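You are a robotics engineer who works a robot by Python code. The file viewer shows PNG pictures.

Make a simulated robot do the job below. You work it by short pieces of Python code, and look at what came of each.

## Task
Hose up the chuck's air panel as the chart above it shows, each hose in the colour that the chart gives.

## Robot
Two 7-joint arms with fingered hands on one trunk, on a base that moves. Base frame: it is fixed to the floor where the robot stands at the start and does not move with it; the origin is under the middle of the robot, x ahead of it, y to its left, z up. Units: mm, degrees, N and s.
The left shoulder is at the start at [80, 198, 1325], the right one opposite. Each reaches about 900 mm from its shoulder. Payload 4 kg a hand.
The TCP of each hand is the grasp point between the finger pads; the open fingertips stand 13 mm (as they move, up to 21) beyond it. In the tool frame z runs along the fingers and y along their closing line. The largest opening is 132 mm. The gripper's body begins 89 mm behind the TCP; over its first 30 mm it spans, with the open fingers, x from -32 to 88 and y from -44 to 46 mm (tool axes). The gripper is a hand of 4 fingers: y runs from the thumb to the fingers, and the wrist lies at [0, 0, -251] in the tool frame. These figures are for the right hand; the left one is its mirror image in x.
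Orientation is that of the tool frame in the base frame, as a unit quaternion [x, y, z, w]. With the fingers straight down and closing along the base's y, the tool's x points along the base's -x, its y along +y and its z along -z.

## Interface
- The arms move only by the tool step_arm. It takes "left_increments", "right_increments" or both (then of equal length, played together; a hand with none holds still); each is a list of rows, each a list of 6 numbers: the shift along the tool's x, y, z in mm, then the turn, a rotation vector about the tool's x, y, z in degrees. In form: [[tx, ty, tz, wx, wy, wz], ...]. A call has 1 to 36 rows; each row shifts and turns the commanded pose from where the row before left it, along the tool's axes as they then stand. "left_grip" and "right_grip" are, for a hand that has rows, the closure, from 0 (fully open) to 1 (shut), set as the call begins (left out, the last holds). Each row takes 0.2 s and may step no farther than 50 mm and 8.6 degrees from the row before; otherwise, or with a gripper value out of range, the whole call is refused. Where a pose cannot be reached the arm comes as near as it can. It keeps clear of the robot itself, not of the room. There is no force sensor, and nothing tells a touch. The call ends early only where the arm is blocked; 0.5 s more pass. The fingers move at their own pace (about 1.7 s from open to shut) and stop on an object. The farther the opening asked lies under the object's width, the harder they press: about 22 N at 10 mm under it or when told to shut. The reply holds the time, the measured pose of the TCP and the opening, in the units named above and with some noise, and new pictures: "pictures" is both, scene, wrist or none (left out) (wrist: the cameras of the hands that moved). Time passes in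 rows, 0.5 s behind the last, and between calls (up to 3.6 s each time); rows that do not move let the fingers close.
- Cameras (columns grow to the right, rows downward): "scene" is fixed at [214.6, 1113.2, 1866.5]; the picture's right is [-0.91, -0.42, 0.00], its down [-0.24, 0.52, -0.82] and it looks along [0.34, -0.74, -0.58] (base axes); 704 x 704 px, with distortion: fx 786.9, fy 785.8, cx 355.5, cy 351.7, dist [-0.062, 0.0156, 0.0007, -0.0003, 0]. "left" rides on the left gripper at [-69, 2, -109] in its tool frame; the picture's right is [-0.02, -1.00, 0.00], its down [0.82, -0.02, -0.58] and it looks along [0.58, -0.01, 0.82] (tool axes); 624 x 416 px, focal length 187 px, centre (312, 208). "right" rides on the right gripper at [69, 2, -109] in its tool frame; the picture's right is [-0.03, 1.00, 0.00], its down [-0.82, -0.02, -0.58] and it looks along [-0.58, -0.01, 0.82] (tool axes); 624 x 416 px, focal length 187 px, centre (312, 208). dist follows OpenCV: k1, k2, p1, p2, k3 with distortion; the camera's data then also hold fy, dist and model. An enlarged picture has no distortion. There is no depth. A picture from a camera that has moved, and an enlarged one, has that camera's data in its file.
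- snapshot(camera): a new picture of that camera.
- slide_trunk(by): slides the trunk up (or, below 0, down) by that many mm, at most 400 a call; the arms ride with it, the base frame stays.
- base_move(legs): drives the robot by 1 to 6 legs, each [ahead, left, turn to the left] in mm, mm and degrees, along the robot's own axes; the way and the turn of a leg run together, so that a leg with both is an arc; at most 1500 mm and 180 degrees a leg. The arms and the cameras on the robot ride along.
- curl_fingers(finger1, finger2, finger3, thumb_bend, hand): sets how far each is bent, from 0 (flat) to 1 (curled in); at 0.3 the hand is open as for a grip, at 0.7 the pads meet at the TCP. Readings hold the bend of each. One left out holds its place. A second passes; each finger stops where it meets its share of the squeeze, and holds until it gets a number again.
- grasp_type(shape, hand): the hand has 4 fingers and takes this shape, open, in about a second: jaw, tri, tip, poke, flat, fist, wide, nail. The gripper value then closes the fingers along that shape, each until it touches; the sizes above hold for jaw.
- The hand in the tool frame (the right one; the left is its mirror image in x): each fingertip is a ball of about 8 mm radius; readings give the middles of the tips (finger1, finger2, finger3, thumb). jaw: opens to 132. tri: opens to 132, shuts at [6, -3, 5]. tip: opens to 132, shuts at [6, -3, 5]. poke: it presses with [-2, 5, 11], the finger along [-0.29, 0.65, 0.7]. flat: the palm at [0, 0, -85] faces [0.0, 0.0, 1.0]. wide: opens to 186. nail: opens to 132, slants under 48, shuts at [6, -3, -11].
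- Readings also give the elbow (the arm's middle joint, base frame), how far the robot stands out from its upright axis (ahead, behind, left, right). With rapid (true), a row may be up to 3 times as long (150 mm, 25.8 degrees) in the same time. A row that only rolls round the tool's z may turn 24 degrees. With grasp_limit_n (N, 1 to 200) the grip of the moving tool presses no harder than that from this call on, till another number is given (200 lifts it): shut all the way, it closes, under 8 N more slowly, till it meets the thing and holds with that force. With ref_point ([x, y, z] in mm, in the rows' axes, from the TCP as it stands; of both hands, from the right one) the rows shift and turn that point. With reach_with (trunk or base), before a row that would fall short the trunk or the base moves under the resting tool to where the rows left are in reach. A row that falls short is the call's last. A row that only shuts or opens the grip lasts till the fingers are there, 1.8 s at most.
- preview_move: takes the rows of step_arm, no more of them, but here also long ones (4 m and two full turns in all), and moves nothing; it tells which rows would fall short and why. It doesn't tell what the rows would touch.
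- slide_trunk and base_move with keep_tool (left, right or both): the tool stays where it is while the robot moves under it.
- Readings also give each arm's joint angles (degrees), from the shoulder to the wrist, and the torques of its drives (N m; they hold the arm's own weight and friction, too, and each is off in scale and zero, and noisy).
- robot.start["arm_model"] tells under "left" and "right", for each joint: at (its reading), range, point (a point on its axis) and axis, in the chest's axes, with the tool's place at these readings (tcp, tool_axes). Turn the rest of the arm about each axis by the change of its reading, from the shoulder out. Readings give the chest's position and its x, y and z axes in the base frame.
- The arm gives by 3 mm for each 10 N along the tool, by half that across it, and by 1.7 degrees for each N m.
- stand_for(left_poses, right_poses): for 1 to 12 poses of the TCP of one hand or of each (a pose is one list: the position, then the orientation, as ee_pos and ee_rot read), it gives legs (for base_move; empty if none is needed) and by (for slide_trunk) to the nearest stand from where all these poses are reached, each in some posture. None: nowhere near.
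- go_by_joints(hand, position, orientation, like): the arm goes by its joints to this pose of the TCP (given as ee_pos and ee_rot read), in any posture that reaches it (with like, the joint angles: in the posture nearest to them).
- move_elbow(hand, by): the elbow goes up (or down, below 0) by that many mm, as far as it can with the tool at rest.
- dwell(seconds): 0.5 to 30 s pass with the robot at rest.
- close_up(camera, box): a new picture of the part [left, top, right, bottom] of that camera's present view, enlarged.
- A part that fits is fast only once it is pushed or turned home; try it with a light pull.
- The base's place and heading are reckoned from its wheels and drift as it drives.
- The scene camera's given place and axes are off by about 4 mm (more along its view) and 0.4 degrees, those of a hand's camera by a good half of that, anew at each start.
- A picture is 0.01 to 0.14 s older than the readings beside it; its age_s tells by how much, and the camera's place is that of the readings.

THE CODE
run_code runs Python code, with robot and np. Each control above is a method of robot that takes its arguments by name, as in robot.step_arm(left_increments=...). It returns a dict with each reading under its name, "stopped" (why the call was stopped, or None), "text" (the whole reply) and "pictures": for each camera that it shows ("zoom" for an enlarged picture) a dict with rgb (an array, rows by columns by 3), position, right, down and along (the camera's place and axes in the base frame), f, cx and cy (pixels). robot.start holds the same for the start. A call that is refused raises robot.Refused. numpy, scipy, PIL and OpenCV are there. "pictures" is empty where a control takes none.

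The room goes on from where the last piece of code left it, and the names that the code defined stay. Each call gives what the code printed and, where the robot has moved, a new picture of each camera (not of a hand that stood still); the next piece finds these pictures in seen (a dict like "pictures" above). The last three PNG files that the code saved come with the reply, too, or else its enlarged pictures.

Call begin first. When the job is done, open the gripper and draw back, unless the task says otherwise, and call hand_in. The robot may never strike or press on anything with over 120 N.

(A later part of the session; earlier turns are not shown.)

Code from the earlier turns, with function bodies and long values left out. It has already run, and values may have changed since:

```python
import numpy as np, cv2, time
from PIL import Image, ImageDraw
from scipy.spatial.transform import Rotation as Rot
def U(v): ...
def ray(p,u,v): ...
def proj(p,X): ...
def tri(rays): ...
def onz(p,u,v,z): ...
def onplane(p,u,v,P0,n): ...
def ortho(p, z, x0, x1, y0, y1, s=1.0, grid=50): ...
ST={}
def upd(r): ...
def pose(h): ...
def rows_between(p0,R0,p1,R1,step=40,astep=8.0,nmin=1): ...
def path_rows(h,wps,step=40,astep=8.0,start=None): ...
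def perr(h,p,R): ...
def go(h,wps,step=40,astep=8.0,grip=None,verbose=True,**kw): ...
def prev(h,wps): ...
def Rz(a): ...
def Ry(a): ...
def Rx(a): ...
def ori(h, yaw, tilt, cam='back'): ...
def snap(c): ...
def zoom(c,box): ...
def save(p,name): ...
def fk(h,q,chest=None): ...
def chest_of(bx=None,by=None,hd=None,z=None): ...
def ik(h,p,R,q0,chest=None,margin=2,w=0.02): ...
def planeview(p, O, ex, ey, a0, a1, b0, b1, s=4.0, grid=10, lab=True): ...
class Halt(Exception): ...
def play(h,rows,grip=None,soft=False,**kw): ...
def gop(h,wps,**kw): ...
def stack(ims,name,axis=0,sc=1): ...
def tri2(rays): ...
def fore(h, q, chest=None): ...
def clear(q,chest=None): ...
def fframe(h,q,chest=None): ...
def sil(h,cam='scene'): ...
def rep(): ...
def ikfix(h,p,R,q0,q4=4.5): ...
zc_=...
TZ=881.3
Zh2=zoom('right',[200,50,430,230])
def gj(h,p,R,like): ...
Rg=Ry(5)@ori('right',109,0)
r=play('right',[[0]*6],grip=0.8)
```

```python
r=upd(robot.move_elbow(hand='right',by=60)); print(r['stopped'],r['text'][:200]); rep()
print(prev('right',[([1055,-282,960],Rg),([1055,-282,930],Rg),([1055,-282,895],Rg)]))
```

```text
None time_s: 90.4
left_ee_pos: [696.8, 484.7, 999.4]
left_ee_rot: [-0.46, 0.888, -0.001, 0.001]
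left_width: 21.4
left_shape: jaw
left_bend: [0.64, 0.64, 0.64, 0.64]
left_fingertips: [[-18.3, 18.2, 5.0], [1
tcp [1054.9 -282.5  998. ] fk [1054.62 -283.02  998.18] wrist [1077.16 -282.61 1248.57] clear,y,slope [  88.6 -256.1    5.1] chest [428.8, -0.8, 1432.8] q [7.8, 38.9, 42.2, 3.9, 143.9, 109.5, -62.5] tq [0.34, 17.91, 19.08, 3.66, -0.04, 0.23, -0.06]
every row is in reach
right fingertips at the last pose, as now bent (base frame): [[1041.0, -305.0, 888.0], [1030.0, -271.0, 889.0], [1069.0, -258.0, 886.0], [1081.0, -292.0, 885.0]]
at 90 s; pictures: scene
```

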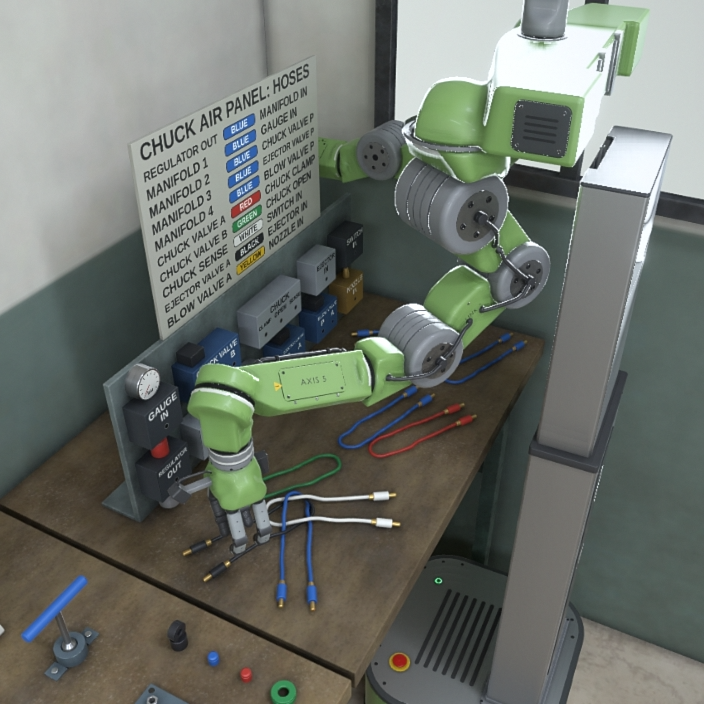

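```python
for zt in (975,955,940):
    go('right',[([1055,-282,zt],Rg)],step=8,verbose=False); rep()
    if ST['right_joint angles'][3]>5.5:
        upd(robot.move_elbow(hand='right',by=40)); rep()
    if clear(ST['right_joint angles'])[0]<52: break
```

```text
tcp [1054.9 -281.7  973.1] fk [1053.93 -282.16  974.8 ] wrist [1074.84 -282.91 1225.33] clear,y,slope [  67.8 -256.4    5.9] chest [428.7, -0.4, 1428.7] q [7.9, 38.3, 38.2, 7.7, 145.0, 107.9, -61.8] tq [1.02, 18.26, 18.49, 4.32, -0.11, 0.22, -0.1]
tcp [1055.4 -282.9  970.2] fk [1054.2  -281.77  971.72] wrist [1074.82 -282.35 1222.27] clear,y,slope [  68.7 -256.1    7.2] chest [428.3, -0.8, 1431.5] q [7.8, 39.1, 37.2, 6.6, 145.9, 106.0, -60.8] tq [0.56, 17.72, 19.27, 3.58, -0.1, 0.21, -0.13]
tcp [1055.2 -280.6  957.1] fk [1053.67 -281.9   958.06] wrist [1074.81 -282.67 1208.57] clear,y,slope [  57.3 -256.5    7.9] chest [428.7, -1.2, 1428.5] q [7.8, 39.5, 34.2, 8.5, 146.3, 105.2, -60.4] tq [0.4, 17.7, 18.5, 3.83, -0.17, 0.21, -0.08]
tcp [1054.9 -280.5  956.8] fk [1054.19 -280.9   957.66] wrist [1075.31 -281.4  1208.17] clear,y,slope [  60.9 -255.4    9.2] chest [429.0, -0.9, 1432.1] q [7.7, 40.3, 33.8, 6.8, 147.1, 103.4, -59.5] tq [0.58, 17.6, 18.63, 4.09, -0.13, 0.22, -0.12]
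tcp [1056.1 -283.1  939.2] fk [1054.93 -283.24  941.59] wrist [1076.94 -282.1  1192.02] clear,y,slope [  45.2 -255.9    9.2] chest [429.8, -1.5, 1424.3] q [7.7, 41.1, 29.7, 10.1, 146.6, 103.6, -59.1] tq [0.63, 17.71, 18.93, 3.92, -0.09, 0.14, -0.1]
tcp [1055.1 -284.   938. ] fk [1053.05 -284.09  938.88] wrist [1075.27 -282.93 1189.3 ] clear,y,slope [  51.6 -256.6   12.2] chest [428.9, -1.4, 1429.4] q [7.8, 42.8, 29.4, 5.7, 148.4, 99.6, -57.4] tq [0.49, 18.39, 18.03, 4.1, -0.08, 0.1, -0.07]
at 98 s; pictures: scene, right
```

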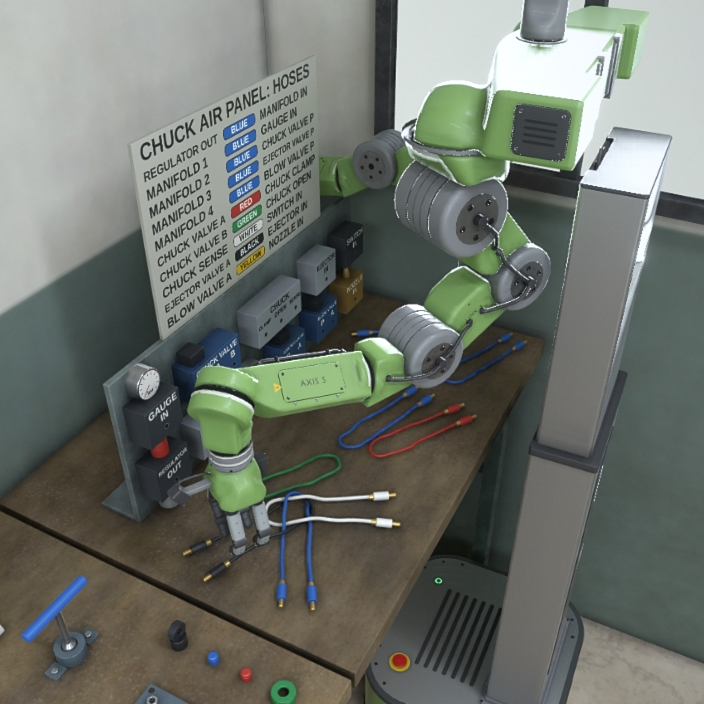

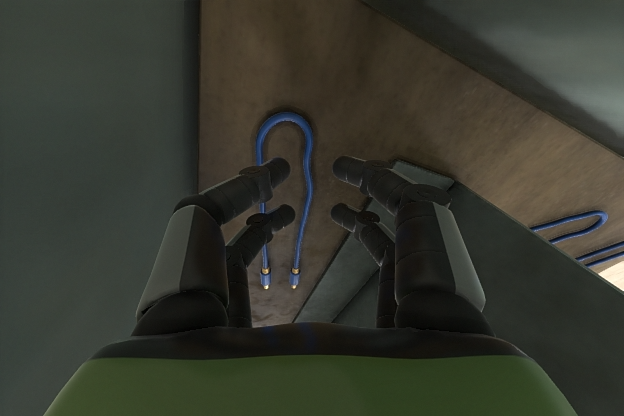

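```python
r=upd(robot.base_move(legs=[[-15,0,0]],keep_tool='right')); print(r['stopped'],r['robot x, y, heading']); rep()
upd(robot.move_elbow(hand='right',by=80)); rep()
def dist():
    _,_,pts=fk('right',ST['right_joint angles']); return np.linalg.norm(pts[5]-pts[1])
print(dist())
```

```text
None [409.4, 2.7, -0.7]
tcp [1055.3 -284.1  938.5] fk [1053.04 -283.63  939.2 ] wrist [1074.95 -282.5  1189.64] clear,y,slope [  57.8 -256.9   14.1] chest [412.7, -0.8, 1429.2] q [7.6, 53.6, 14.1, 8.2, 149.6, 96.9, -56.0] tq [0.57, 19.78, 17.84, 3.94, 0.0, 0.09, -0.03]
tcp [1055.6 -282.   938.1] fk [1055.53 -283.95  939.29] wrist [1077.04 -282.81 1189.76] clear,y,slope [  68.6 -256.9   17.5] chest [414.1, -1.0, 1431.1] q [7.6, 57.7, 11.7, 3.2, 151.5, 92.4, -54.0] tq [0.24, 19.1, 17.27, 3.59, -0.02, 0.14, -0.08]
639.3202130457199
at 100 s; pictures: scene, left
```

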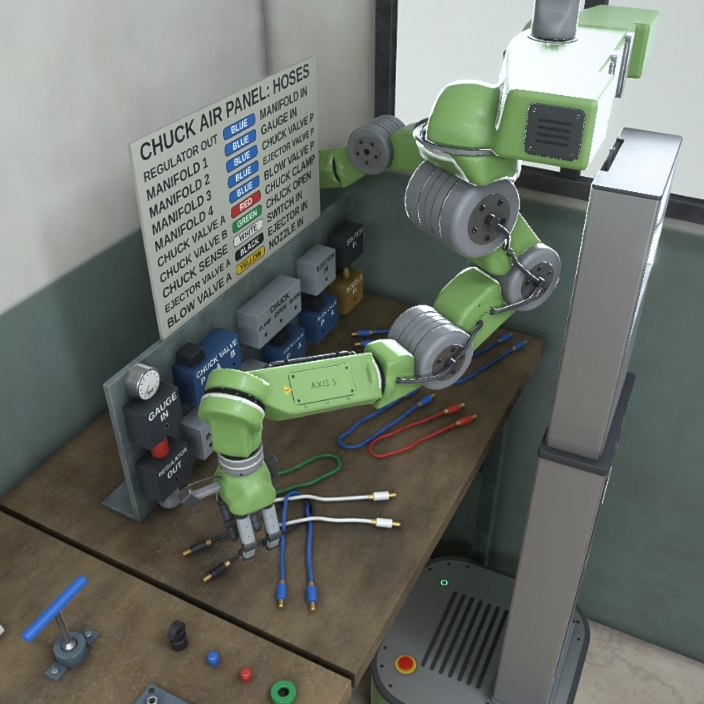

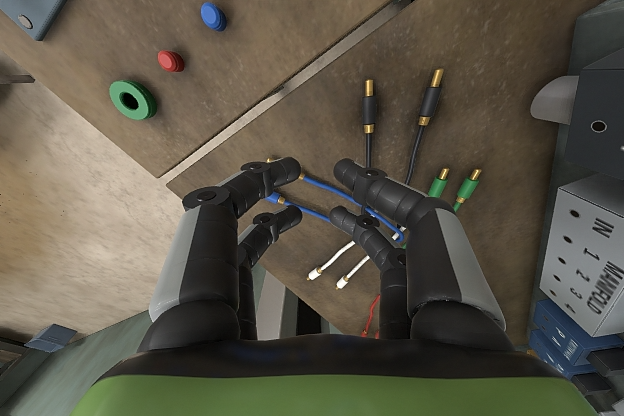

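```python
go('right',[([1056,-282,928],Rg)],step=5,verbose=False); rep(); print(dist())
upd(robot.move_elbow(hand='right',by=80)); rep(); print(dist())
```

```text
tcp [1054.7 -283.3  930.4] fk [1053.42 -283.55  930.38] wrist [1075.51 -282.36 1180.8 ] clear,y,slope [  52.3 -256.7   15.1] chest [413.7, -0.7, 1424.2] q [7.6, 54.6, 12.7, 7.7, 150.1, 95.7, -55.4] tq [0.31, 18.99, 18.01, 3.71, -0.06, 0.19, -0.12]
639.0340199056991
tcp [1054.5 -283.5  930. ] fk [1053.22 -283.75  930.24] wrist [1075.11 -282.55 1180.68] clear,y,slope [  56.3 -256.9   16.5] chest [413.4, -0.9, 1425.9] q [7.6, 56.1, 11.7, 5.8, 150.9, 93.8, -54.6] tq [0.5, 19.8, 18.45, 3.63, -0.04, 0.13, -0.07]
639.6465138441839
at 102 s; pictures: scene, right
```

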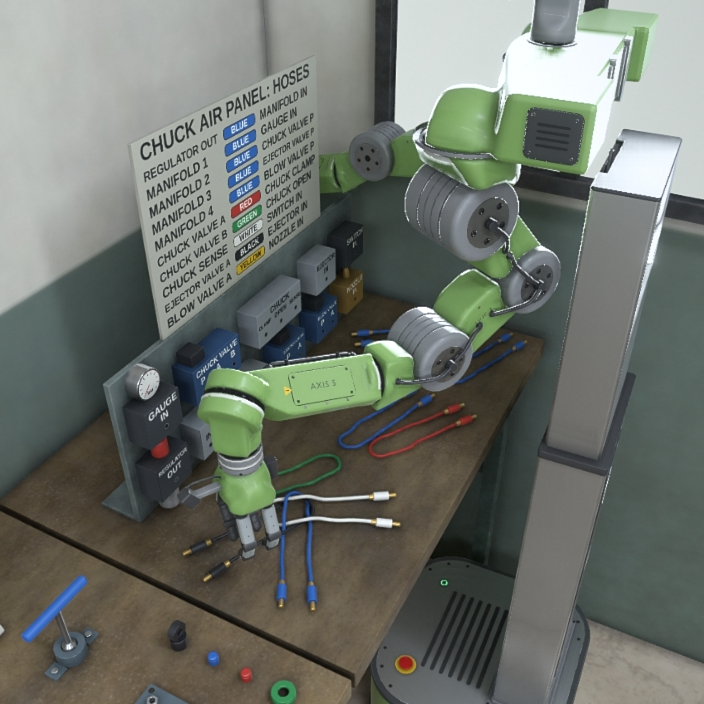

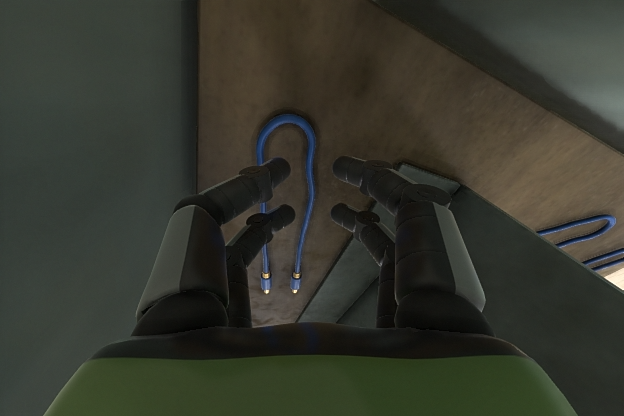

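```python
r=upd(robot.slide_trunk(by=5,keep_tool='right')); print(r['stopped']); rep(); print(dist())
r=upd(robot.base_move(legs=[[-5,0,0]],keep_tool='right')); print(r['stopped'],r['robot x, y, heading']); rep(); print(dist())
upd(robot.move_elbow(hand='right',by=80)); rep(); print(dist())
```

```text
None
tcp [1054.8 -283.4  930.3] fk [1054.28 -283.24  930.33] wrist [1076.27 -282.44 1180.76] clear,y,slope [  59.2 -256.7   17.3] chest [414.6, -0.8, 1427.2] q [7.6, 57.1, 10.8, 4.9, 151.4, 92.8, -54.1] tq [0.67, 19.2, 18.36, 3.58, -0.09, 0.16, -0.1]
640.0626538288219
None [405.3, 0.3, -0.5]
tcp [1053.3 -282.3  930.5] fk [1052.09 -283.26  930.56] wrist [1074.02 -281.97 1181.  ] clear,y,slope [  57.  -256.8   16.7] chest [406.9, -0.5, 1427.1] q [7.5, 62.3, 0.1, 10.9, 151.0, 93.5, -54.4] tq [0.29, 19.88, 17.21, 3.95, -0.09, 0.11, -0.06]
644.9672595743343
tcp [1054.1 -282.3  929.4] fk [1053.61 -283.83  930.67] wrist [1075.45 -282.6  1181.12] clear,y,slope [  68.9 -257.2   20.5] chest [408.5, -1.1, 1423.7] q [7.5, 67.5, -2.2, 4.3, 153.0, 88.6, -52.3] tq [0.53, 20.63, 18.26, 3.51, -0.05, 0.15, -0.06]
643.4574298781043
at 105 s; pictures: scene, left
```

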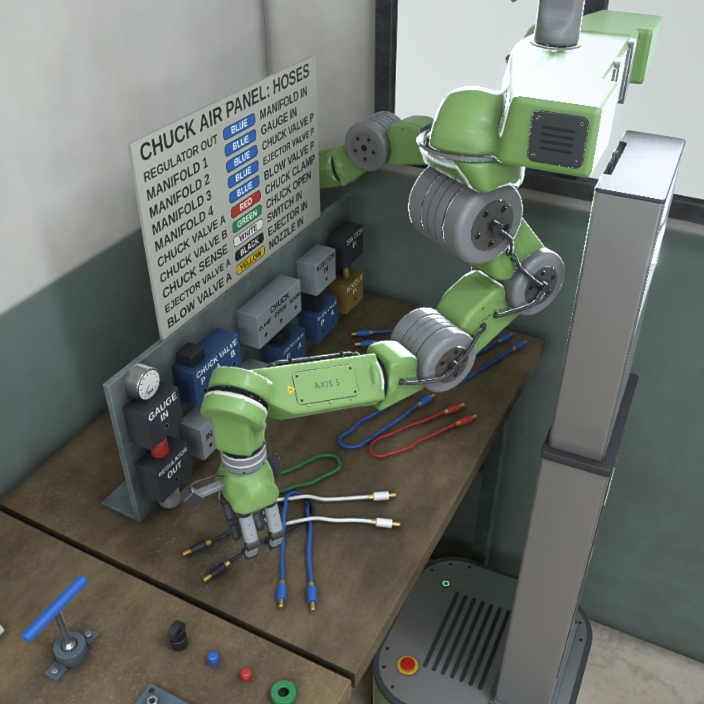

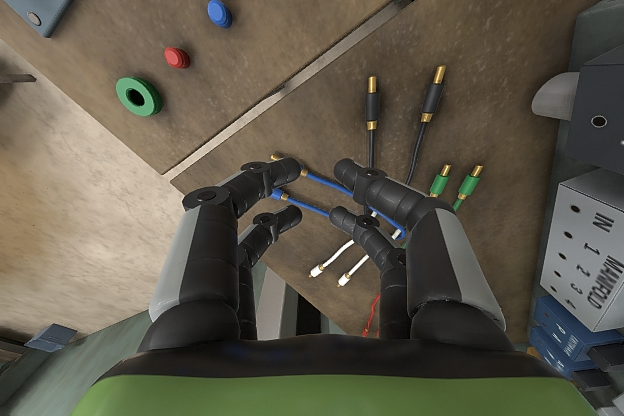

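```python
for i in range(2):
    upd(robot.move_elbow(hand='right',by=80)); rep(); print(dist())
r=upd(robot.base_move(legs=[[5,0,0]],keep_tool='right')); print(r['stopped'],r['robot x, y, heading']); rep(); print(dist())
upd(robot.move_elbow(hand='right',by=80)); rep(); print(dist())
```

```text
tcp [1054.3 -282.2  929.6] fk [1054.1  -284.23  930.89] wrist [1075.96 -283.27 1181.34] clear,y,slope [  72.5 -257.8   21.6] chest [409.1, -1.8, 1421.1] q [7.5, 69.4, -3.1, 2.2, 153.6, 87.2, -51.8] tq [0.19, 19.5, 17.61, 3.63, -0.12, 0.21, -0.08]
642.3126407232746
tcp [1054.1 -282.3  929.6] fk [1053.73 -284.72  930.47] wrist [1075.63 -283.35 1180.91] clear,y,slope [  72.  -258.    21.6] chest [408.9, -1.9, 1421.2] q [7.5, 69.3, -3.1, 2.3, 153.5, 87.2, -51.8] tq [0.72, 19.78, 17.47, 3.59, -0.09, 0.19, -0.08]
642.3748397235487
None [407.2, 2.8, -0.6]
tcp [1054.2 -283.3  931.1] fk [1052.73 -283.3   931.41] wrist [1074.5  -281.99 1181.87] clear,y,slope [  85.1 -256.4   26. ] chest [413.4, -0.3, 1420.9] q [7.6, 79.5, -15.8, 0.4, 155.6, 81.6, -49.7] tq [0.29, 19.81, 17.41, 3.6, -0.15, 0.21, -0.08]
636.7737305998139
tcp [1054.7 -283.3  930.8] fk [1053.38 -283.2   931.21] wrist [1075.13 -282.03 1181.66] clear,y,slope [  84.9 -256.4   25.9] chest [413.9, -0.3, 1420.8] q [7.6, 79.4, -15.7, 0.5, 155.6, 81.7, -49.7] tq [0.61, 20.32, 16.72, 3.01, -0.04, 0.06, -0.06]
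636.931181236566
at 108 s; pictures: scene, left
```

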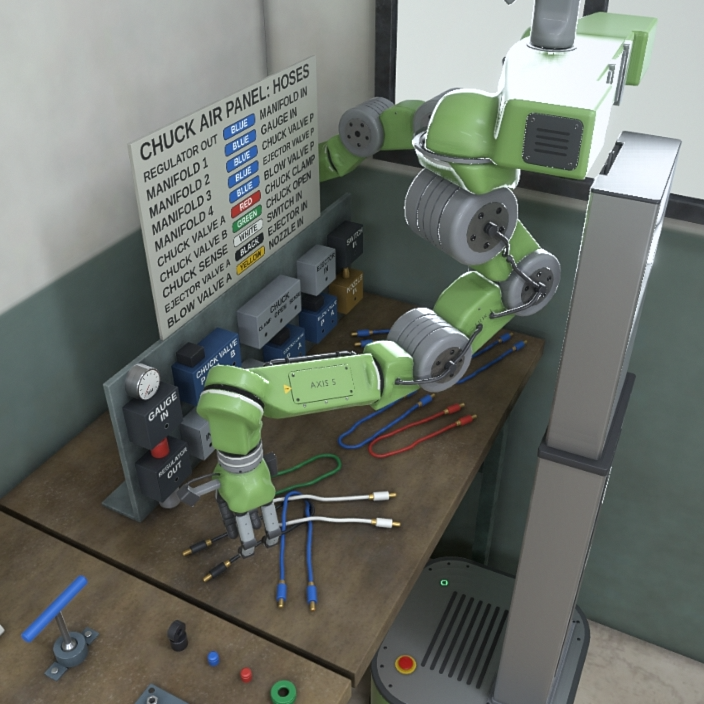

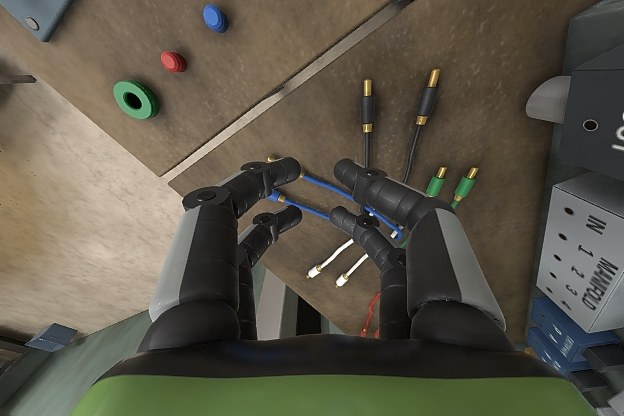

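```python
r=upd(robot.slide_trunk(by=-18)); rep()
def tips(h):
    p,R=pose(h); return p+np.array(ST[h+'_fingertips'])@R.T
def mark(im,pts,x1,y1,s,r=8,col=(255,0,0)):
    d=ImageDraw.Draw(im)
    for t in pts:
        u,v=(y1-t[1])*s,(x1-t[0])*s; d.ellipse([u-r*s,v-r*s,u+r*s,v+r*s],outline=col)
Z=zoom('right',[220,90,420,270])
im=ortho(Z,TZ+3,1000,1130,-350,-210,6,grid=10); mark(im,tips('right'),1130,-210,6); im.save('map.png'); print(tips('right'))
```

```text
tcp [1053.6 -282.   911.9] fk [1053.   -283.69  913.39] wrist [1074.78 -282.72 1163.84] clear,y,slope [  67.8 -257.1   25.6] chest [413.6, -1.0, 1405.6] q [7.6, 78.8, -15.9, 1.6, 155.5, 82.1, -49.9] tq [0.54, 19.85, 16.51, 3.24, -0.03, 0.07, -0.05]
[[1039.67 -306.09  908.24]
 [1027.16 -271.27  909.1 ]
 [1068.15 -258.3   905.87]
 [1078.58 -292.75  904.49]]
at 109 s; pictures: scene, right, left, map.png
```

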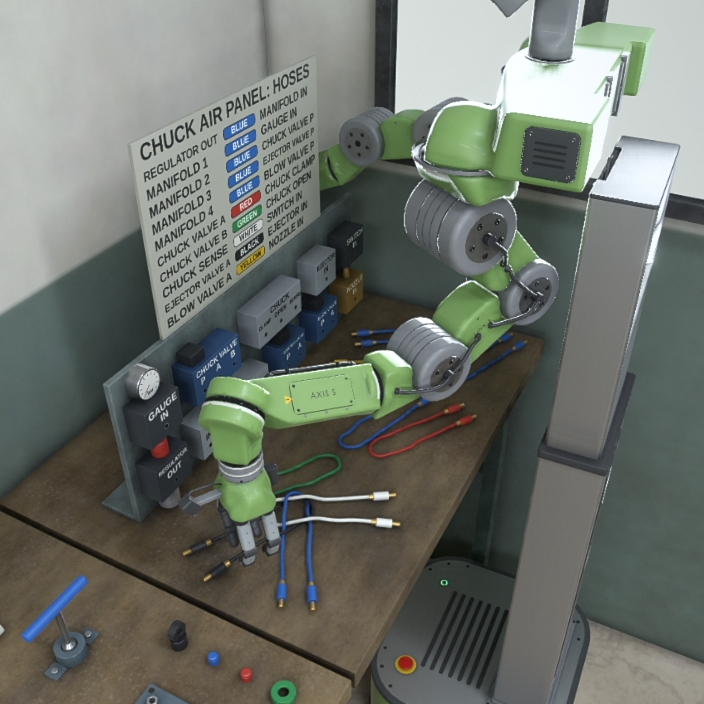

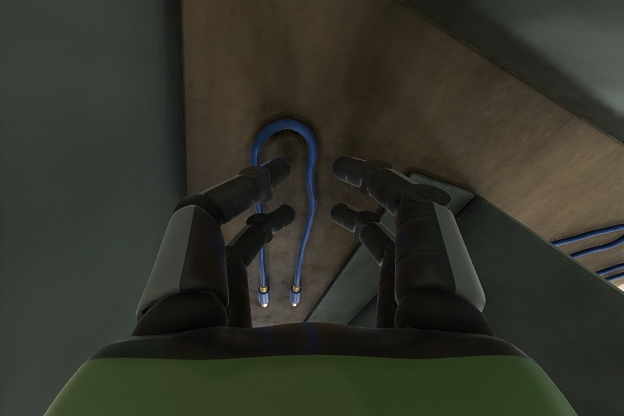

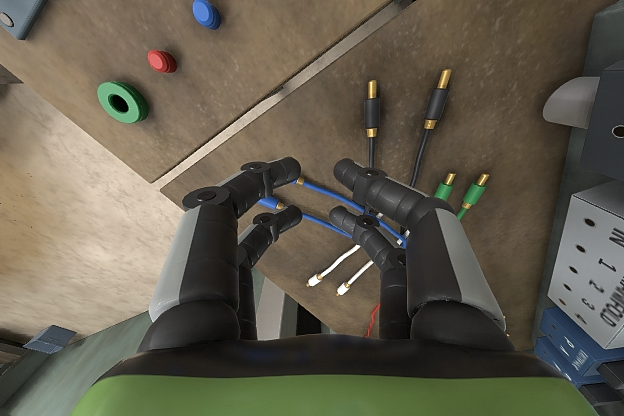

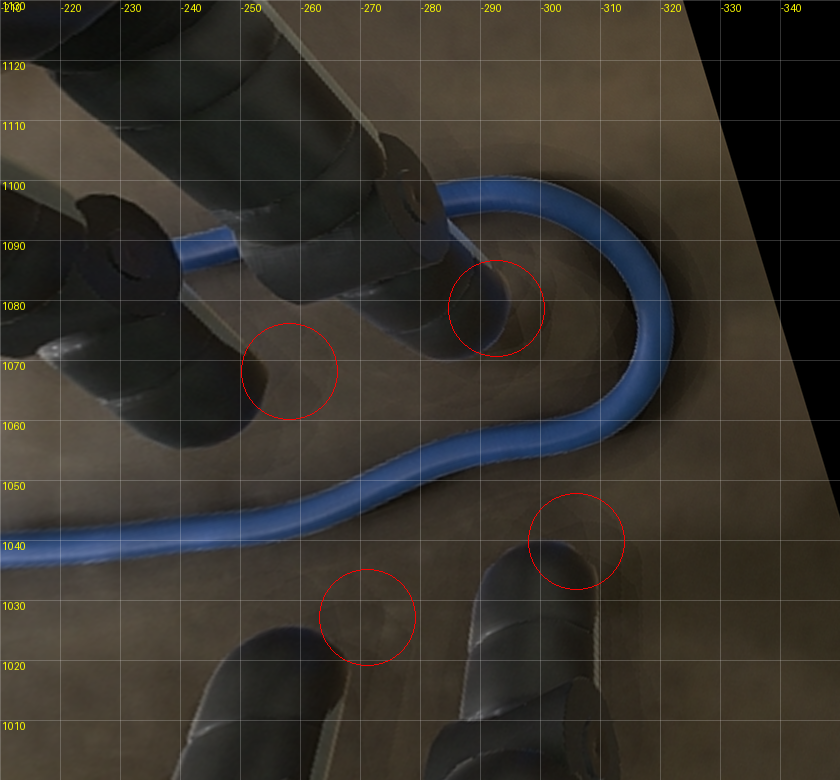

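```python
r=play('right',[[0]*6],grip=0.87); rep()
dz=894.5-pose('right')[0][2]
assert clear(ST['right_joint angles'])[0]+0.9*dz>44
r=upd(robot.slide_trunk(by=float(dz))); rep(); print(tips('right'))
```

```text
tcp [1053.5 -281.9  911.7] fk [1052.09 -283.98  912.4 ] wrist [1074.36 -282.66 1162.81] clear,y,slope [  67.  -257.1   25.7] chest [413.6, -1.0, 1405.6] q [7.6, 78.7, -15.9, 1.6, 155.4, 82.1, -49.9] tq [0.66, 20.01, 17.26, 3.56, -0.04, 0.14, -0.1]
tcp [1054.4 -283.8  895.4] fk [1051.1  -283.4   896.31] wrist [1073.   -282.18 1146.75] clear,y,slope [  53.4 -256.8   26.1] chest [412.3, -0.5, 1385.7] q [7.6, 79.8, -16.1, 0.2, 155.7, 81.4, -49.6] tq [0.79, 18.85, 16.01, 3.16, -0.15, 0.04, -0.03]
[[1044.18 -306.27  891.21]
 [1032.11 -272.05  892.38]
 [1063.12 -260.86  889.38]
 [1075.32 -295.68  888.61]]
at 111 s; pictures: scene, right, left
```

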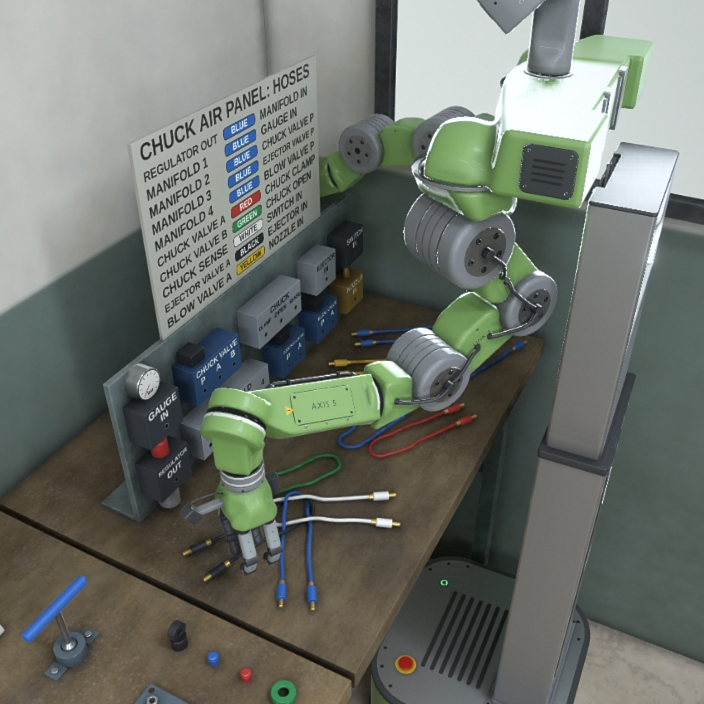

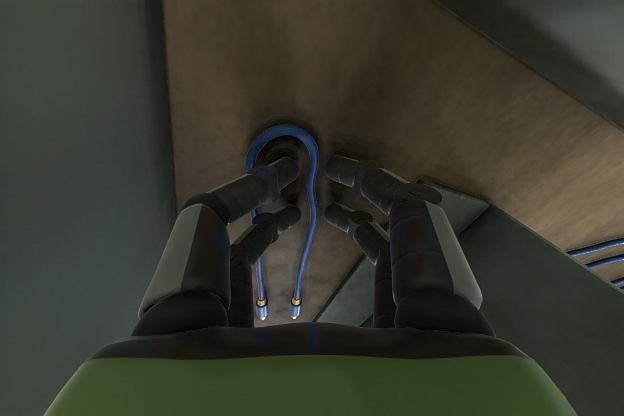

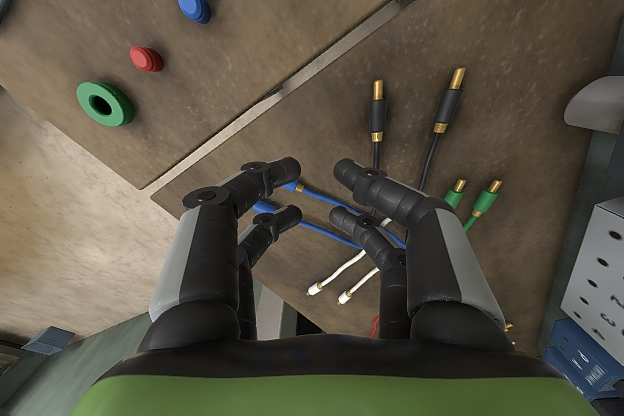

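```python
r=play('right',[[0]*6]*2,grip=1.0,grasp_limit_n=12); rep(); print(ST['right_width'],ST['right_fingertips'])
Z1=zoom('right',[260,130,370,240])
r=upd(robot.slide_trunk(by=25)); rep(); print(ST['right_width'],ST['right_fingertips'])
Z2=zoom('right',[260,130,370,240])
```

```text
tcp [1054.4 -283.5  896.4] fk [1052.87 -283.89  898.64] wrist [1073.81 -282.26 1149.16] clear,y,slope [  55.  -256.8   25.8] chest [412.0, -0.4, 1385.7] q [7.6, 79.9, -16.0, 0.3, 155.6, 81.5, -49.6] tq [0.63, 17.43, 14.36, 2.52, -0.14, 0.39, -0.07]
0.2 [[18.3, 6.5, 6.4], [-17.4, 5.8, 7.3], [-17.8, -5.7, 6.7], [17.7, -5.9, 6.5]]
tcp [1054.  -282.6  919.5] fk [1052.41 -283.87  919.84] wrist [1074.82 -282.69 1170.24] clear,y,slope [  74.5 -257.1   25.9] chest [413.8, -1.0, 1409.8] q [7.6, 79.9, -16.9, 1.2, 155.5, 81.9, -49.8] tq [0.48, 20.57, 17.15, 3.21, -0.09, 0.17, -0.12]
0.2 [[18.3, 6.4, 7.1], [-18.2, 5.1, 7.7], [-17.8, -5.7, 6.7], [18.4, -5.0, 5.9]]
at 113 s; pictures: scene, right, left, 172_zoom.png, 174_zoom.png
```

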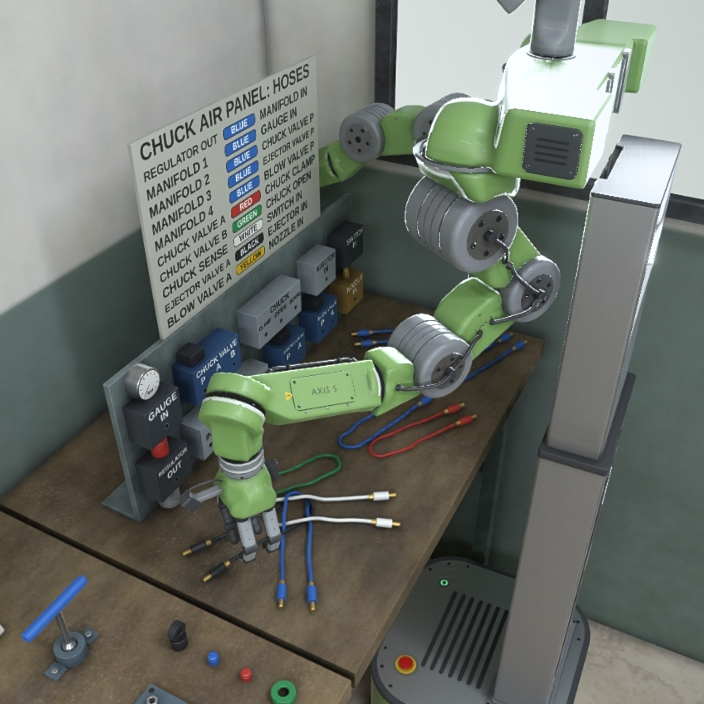

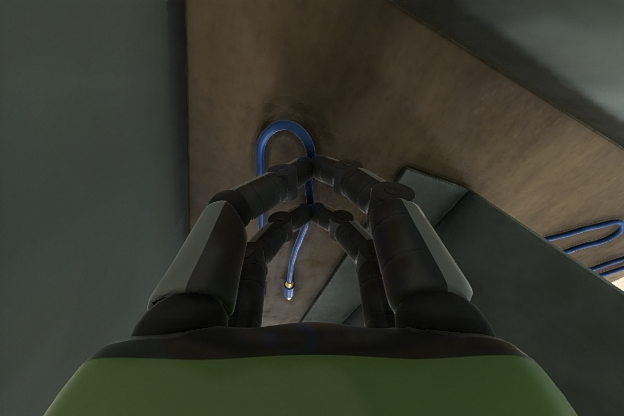

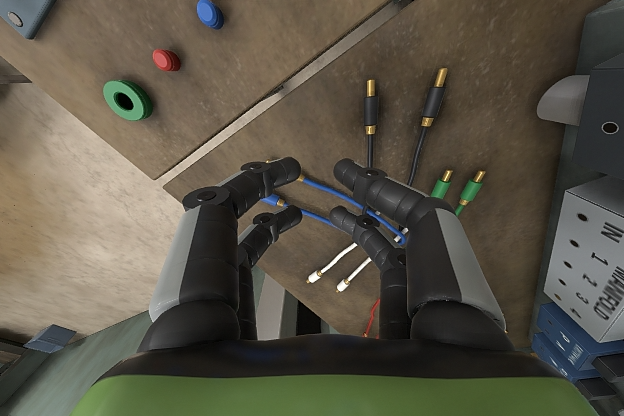

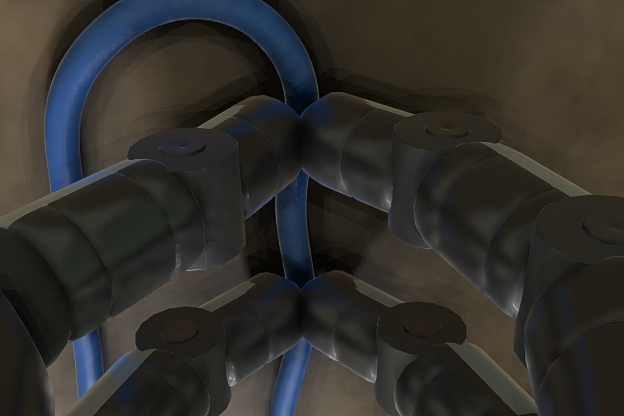

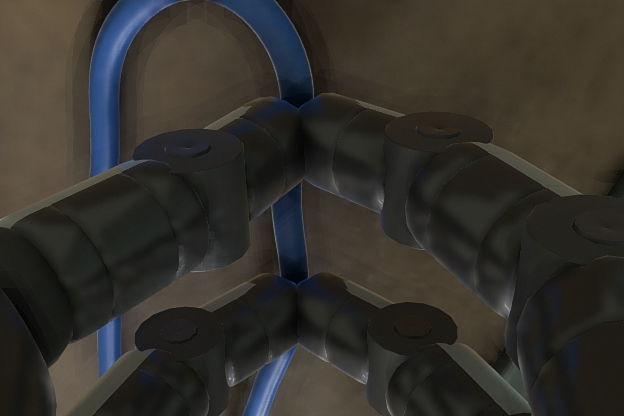

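```python
r=upd(robot.dwell(seconds=20)); print(ST['right_width'],ST['right_fingertips'])
Z3=zoom('right',[260,130,370,240]); Z4=zoom('right',[200,100,420,320])
```

```text
0.2 [[18.3, 6.4, 7.1], [-18.2, 5.1, 7.7], [-17.8, -5.7, 6.7], [18.4, -5.0, 5.9]]
at 133 s; pictures: scene, 177_zoom.png, 178_zoom.png
```

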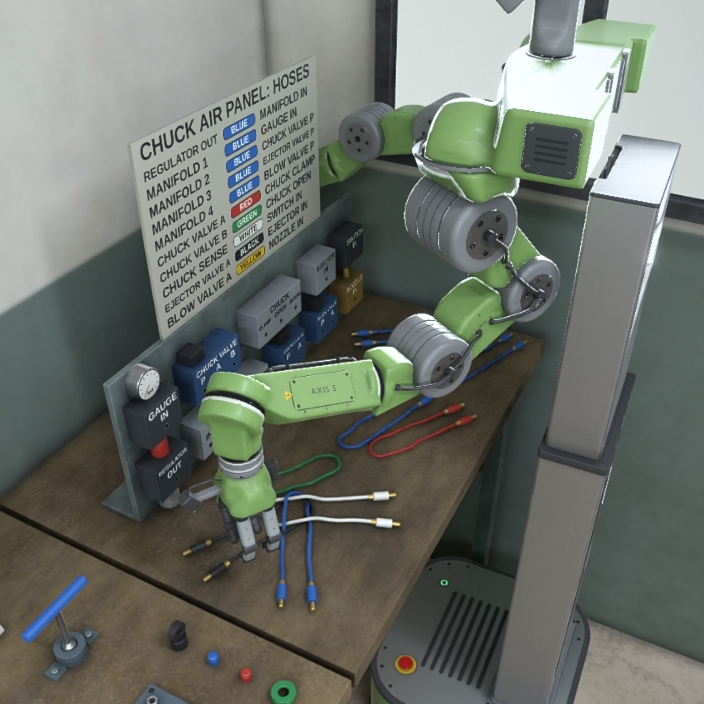

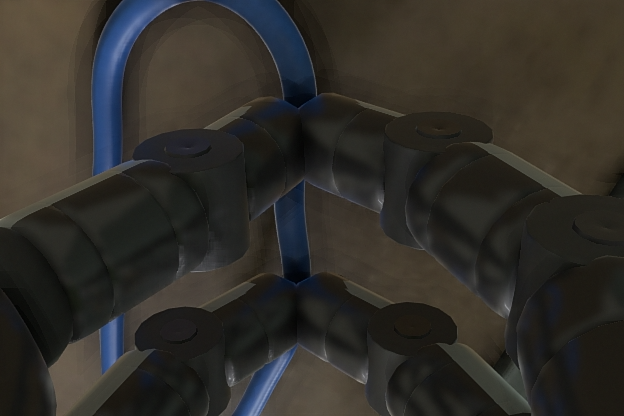

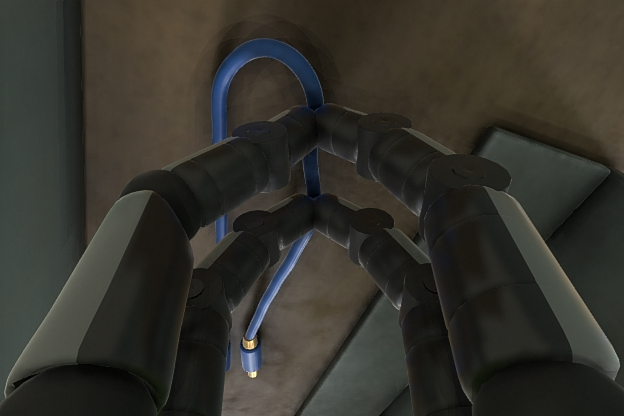

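```python
r=upd(robot.slide_trunk(by=19)); rep(); print(ST['trunk travel left (down, up)'])
q0=np.array(ST['right_joint angles'])
P=np.array([1050,-275,1030.]); q1,e=ikfix('right',P,Rg,[7,40,40,15,140,115,-65],q4=15); print(q1,e)
for t in np.linspace(0,1,9):
    q=q0+(q1-q0)*t; p,R,pts=fk('right',q); print(p,pts[5],np.round(clear(q),1))
```

```text
tcp [1053.1 -282.5  938.2] fk [1052.64 -283.47  939.18] wrist [1074.65 -282.3  1189.62] clear,y,slope [  92.7 -256.7   26.2] chest [413.6, -0.6, 1426.0] q [7.6, 81.0, -17.5, 0.4, 155.7, 81.4, -49.5] tq [0.49, 19.78, 17.44, 3.58, -0.12, 0.21, -0.08]
[-839.0, 1.0]
[  6.92  40.11  38.3   15.   137.44 121.73 -68.37] 1.5090901700536724e-13
[1052.64 -283.47  939.18] [1074.65 -282.3  1189.62] [  92.7 -256.7   26.2]
[1059.67 -285.34  947.03] [1083.17 -282.61 1197.32] [  92.7 -256.1   22.5]
[1064.48 -286.49  955.85] [1089.14 -282.54 1206.  ] [  91.9 -255.5   18.8]
[1067.08 -286.86  965.65] [1092.55 -282.11 1215.71] [  90.6 -254.9   15.1]
[1067.56 -286.36  976.46] [1093.41 -281.32 1226.48] [  89.3 -254.3   11.4]
[1065.98 -284.97  988.29] [1091.73 -280.18 1238.32] [  88.6 -253.7    7.7]
[1062.44 -282.62 1001.14] [1087.56 -278.72 1251.26] [  88.8 -253.1    4. ]
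[1057.07 -279.3  1015.04] [1080.95 -276.95 1265.3 ] [  90.5 -252.4    0.4]
[1050. -275. 1030.] [1071.96 -274.9  1280.44] [  93.8 -251.8   -3.3]
at 135 s; pictures: scene, right, left
```

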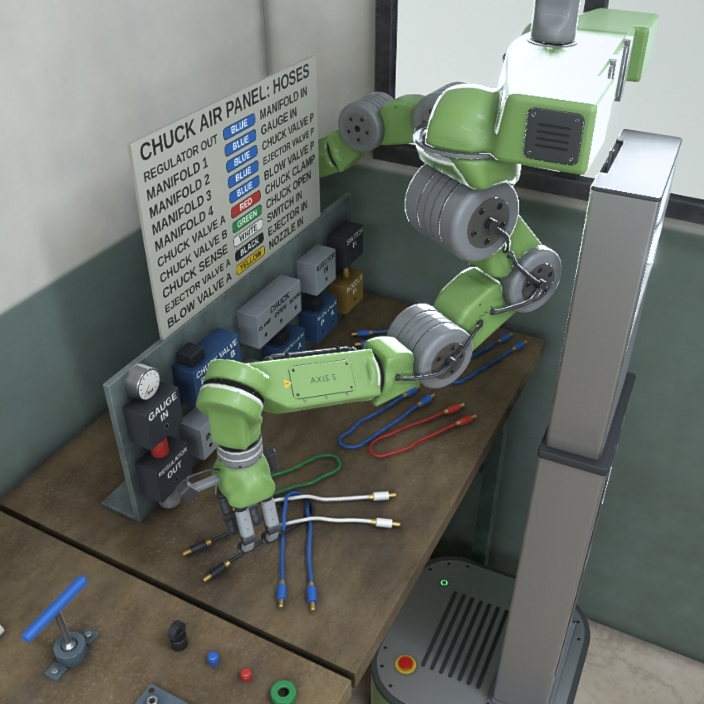

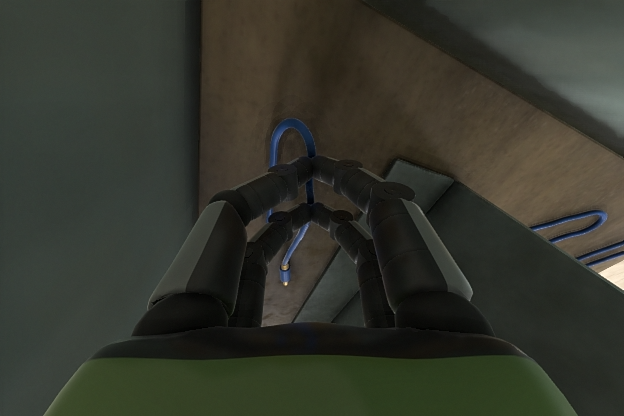

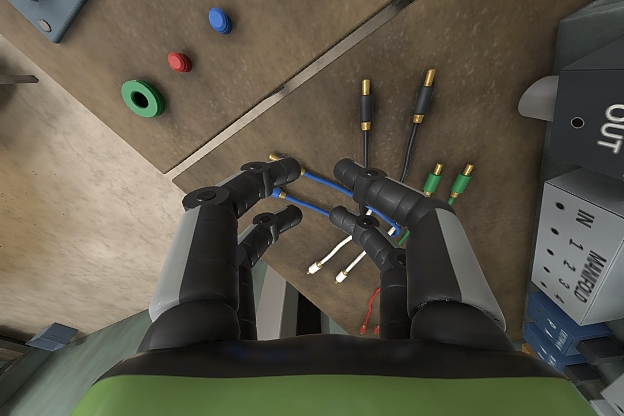

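```python
gj('right',P,Rg,q1); rep()
w=[([1045,-268,1200],Rg),([1045,-265,1260],Ry(-10)@ori('right',90,0)),([1050,-265,1400],Ry(-45)@ori('right',90,0)),([1060,-265,1520],Ry(-70)@ori('right',90,0))]
print(prev('right',w))
```

```text
tcp [1051.7 -273.5 1031.8] fk [1051.2  -275.   1032.92] wrist [1078.3  -275.16 1282.86] clear,y,slope [  67.  -251.3  -11.7] chest [414.0, -0.3, 1433.4] q [6.9, 66.2, -27.6, 63.2, 126.8, 137.9, -79.0] tq [0.78, 23.2, 16.06, -0.82, 0.48, -0.78, 0.3]
every row is in reach
right fingertips at the last pose, as now bent (base frame): [[1053.0, -285.0, 1512.0], [1053.0, -249.0, 1515.0], [1055.0, -249.0, 1521.0], [1053.0, -285.0, 1520.0]]
at 137 s; pictures: scene, right
```

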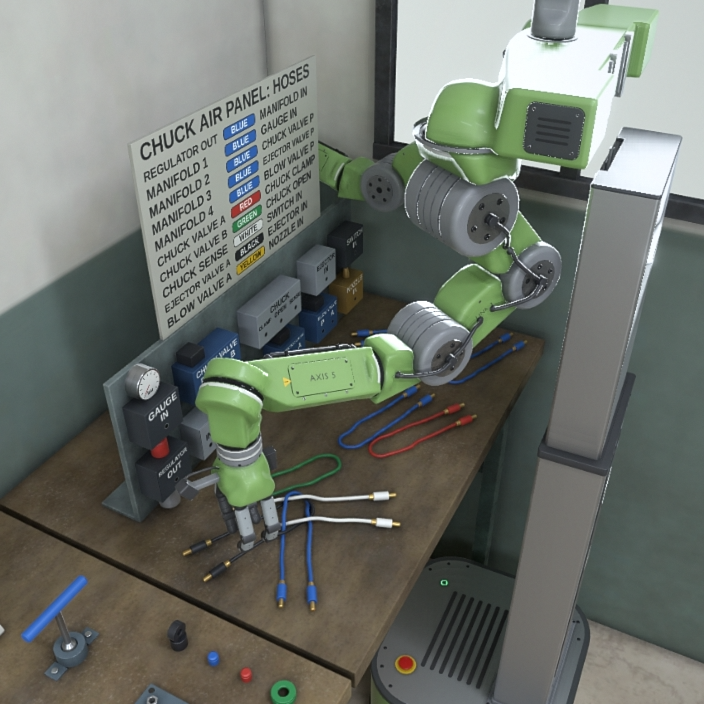

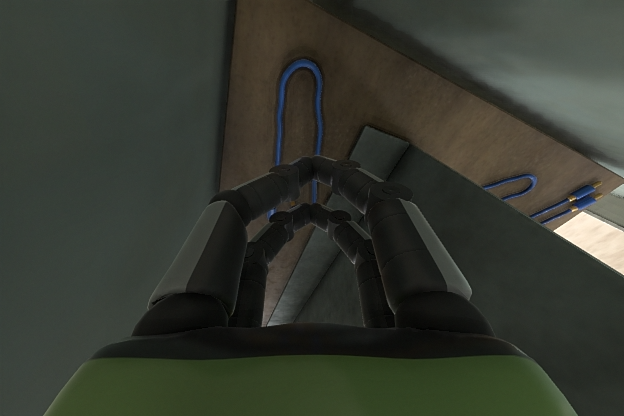

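```python
r=upd(robot.dwell(seconds=1)); rep()
r=upd(robot.move_elbow(hand='right',by=60)); rep()
r=play('right',[[0]*6]*3,grip=0.55); rep()
Z=zoom('right',[200,40,440,280])
im=ortho(Z,TZ+3,950,1170,-410,-80,3.5,grid=10); im.save('map.png')
```

```text
tcp [1051.  -274.7 1032.4] fk [1049.03 -275.11 1034.03] wrist [1071.57 -274.88 1284.42] clear,y,slope [  63.2 -251.9  -13.6] chest [414.0, -0.9, 1433.6] q [6.9, 64.3, -27.5, 66.9, 125.6, 139.6, -80.3] tq [0.51, 19.04, 16.46, 4.55, -0.06, 0.08, -0.09]
tcp [1051.1 -274.8 1032.4] fk [1049.15 -275.01 1034.05] wrist [1071.89 -274.92 1284.42] clear,y,slope [  63.5 -251.9  -13.5] chest [414.0, -0.9, 1433.6] q [6.9, 64.5, -27.7, 66.8, 125.7, 139.5, -80.3] tq [0.61, 19.14, 16.49, 4.35, -0.07, 0.11, -0.12]
tcp [1050.3 -275.4 1031.3] fk [1050.02 -276.68 1032.04] wrist [1071.88 -275.95 1282.49] clear,y,slope [  62.6 -252.6  -13.2] chest [414.0, -0.9, 1433.6] q [7.0, 64.3, -27.4, 66.4, 126.3, 138.5, -79.6] tq [0.28, 19.24, 16.89, 3.94, 0.03, 0.07, -0.04]
at 145 s; pictures: scene, right, map.png
```

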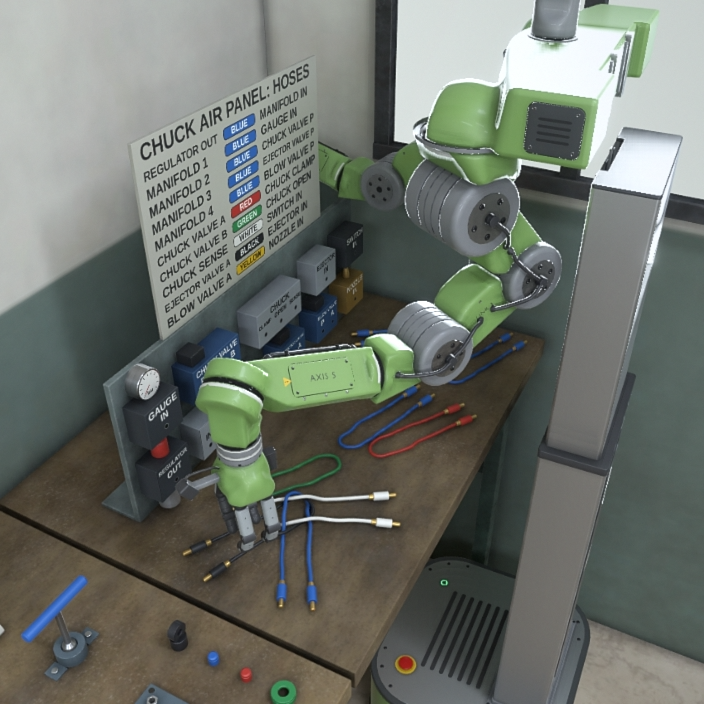

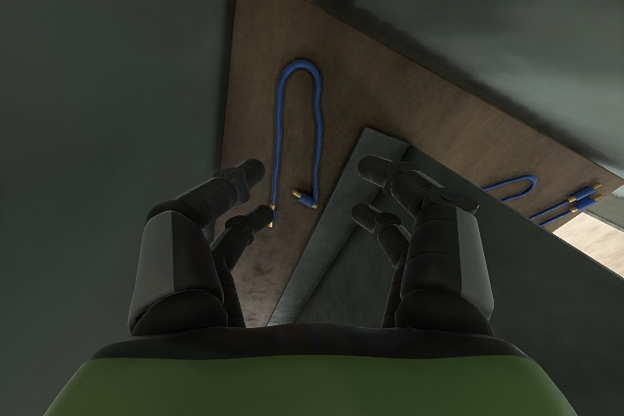

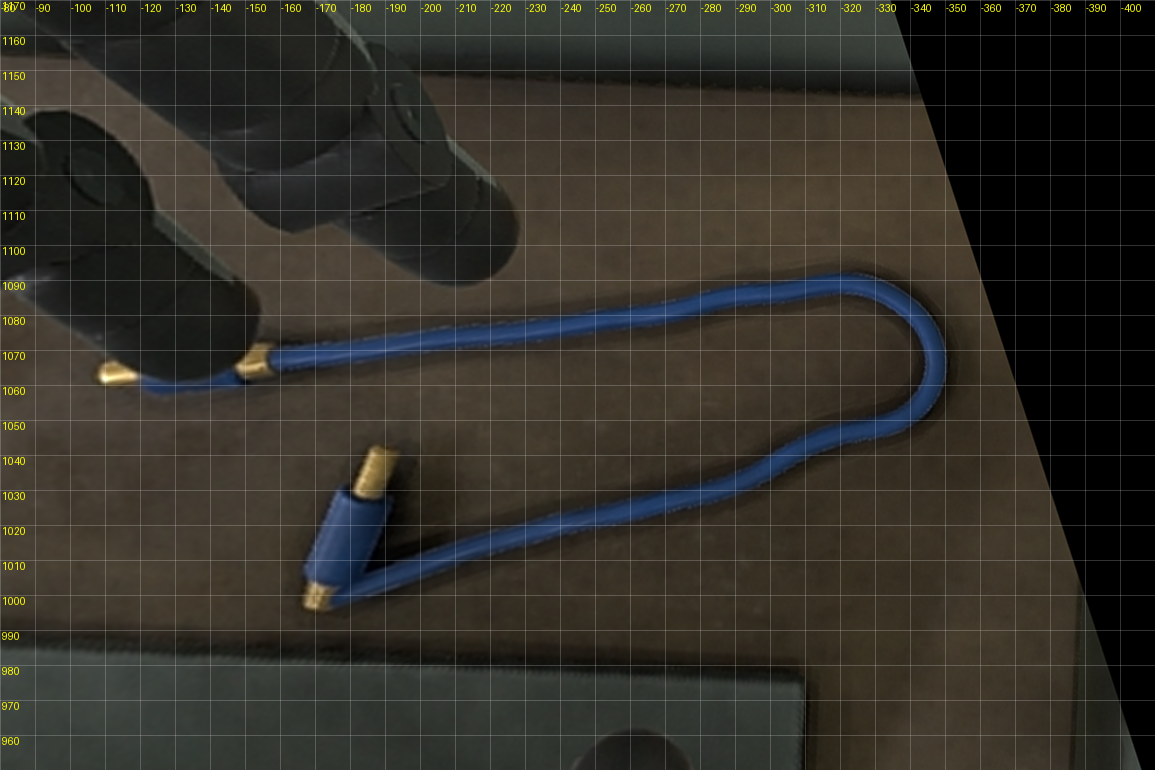

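```python
Rv=ori('right',97,0)
r=gop('right',[([1055,-270,1120],Rv),([1055,-270,1245],Rv)],step=25,grip=0.85); rep()
r=upd(robot.base_move(legs=[[0,-24,0]],keep_tool='right')); print(r['stopped'],r['robot x, y, heading'],r['stands out']); rep()
```

```text
STOPPED stopped in row 9 (right hand): the arm was blocked; the commanded pose is now the measured one [1082.  -272.4 1165.2] [6.7, 78.6, -27.6, 64.0, 104.5, 165.2, -89.5]
Traceback (most recent call last):
  File "code45", line 3, in <module>
    r=gop('right',[([1055,-270,1120],Rv),([1055,-270,1245],Rv)],step=25,grip=0.85); rep()
Halt: stopped in row 9 (right hand): the arm was blocked; the commanded pose is now the measured one
at 149 s; pictures: scene, right
```

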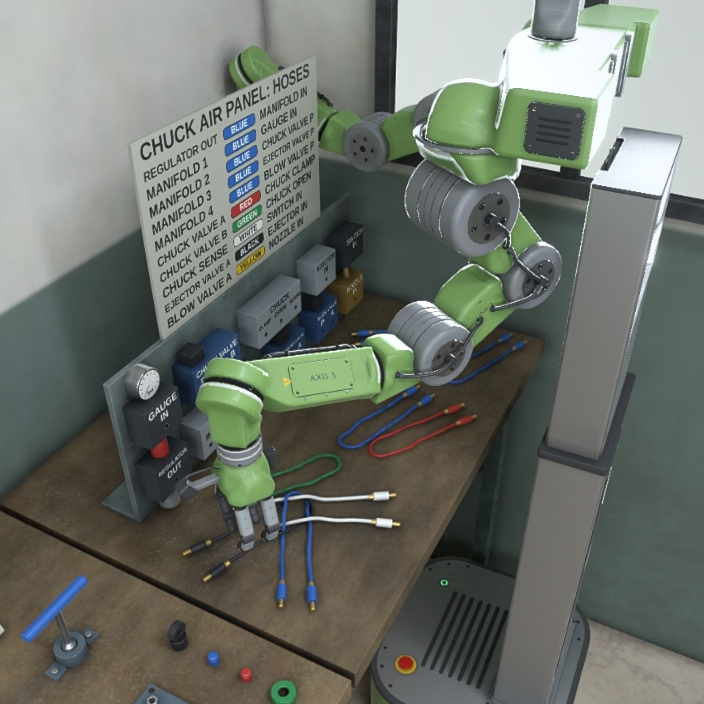

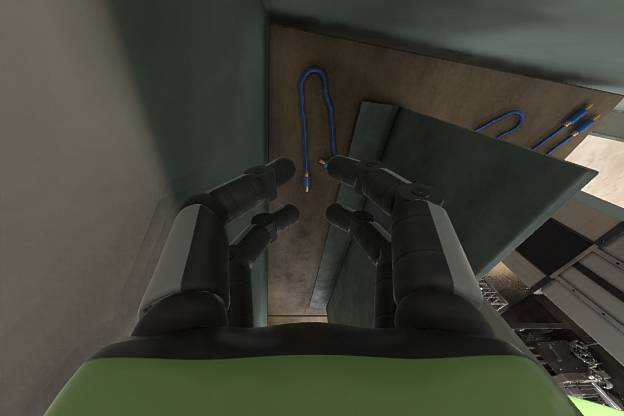

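```python
rep()
Rt=Ry(-10)@Rv
r=go('right',[([1055,-270,1130],Rt)],step=10,astep=3); rep()
r=upd(robot.move_elbow(hand='right',by=-30)); print(r['stopped']); rep()
```

```text
tcp [1082.  -272.4 1165.2] fk [1080.85 -274.16 1167.26] wrist [1095.83 -275.77 1418.21] clear,y,slope [ 134.  -250.4  -24.9] chest [414.2, -0.8, 1433.6] q [6.7, 78.6, -27.6, 64.0, 104.5, 165.2, -89.5] tq [0.45, 20.39, 17.2, 4.14, -0.07, 0.09, -0.06]
right at [1082.  -272.5 1165.1] err [27.  -2.5 35.1] [ 0.43 13.44  0.09] w 18.7 q [6.7, 78.6, -27.7, 64.0, 104.5, 165.2, -89.5]
tcp [1082.  -272.5 1165.1] fk [1080.45 -274.19 1166.51] wrist [1095.86 -275.87 1417.43] clear,y,slope [ 133.7 -250.5  -24.8] chest [414.2, -0.9, 1433.6] q [6.7, 78.6, -27.7, 64.0, 104.5, 165.2, -89.5] tq [0.18, 20.81, 17.55, 3.81, -0.03, 0.1, -0.11]
None
tcp [1082.  -272.5 1165.1] fk [1080.45 -274.19 1166.51] wrist [1095.86 -275.87 1417.43] clear,y,slope [ 133.7 -250.5  -24.8] chest [414.2, -0.9, 1433.6] q [6.7, 78.6, -27.7, 64.0, 104.5, 165.2, -89.5] tq [0.64, 20.77, 17.41, 3.93, -0.06, 0.1, -0.09]
at 150 s; pictures: scene
```

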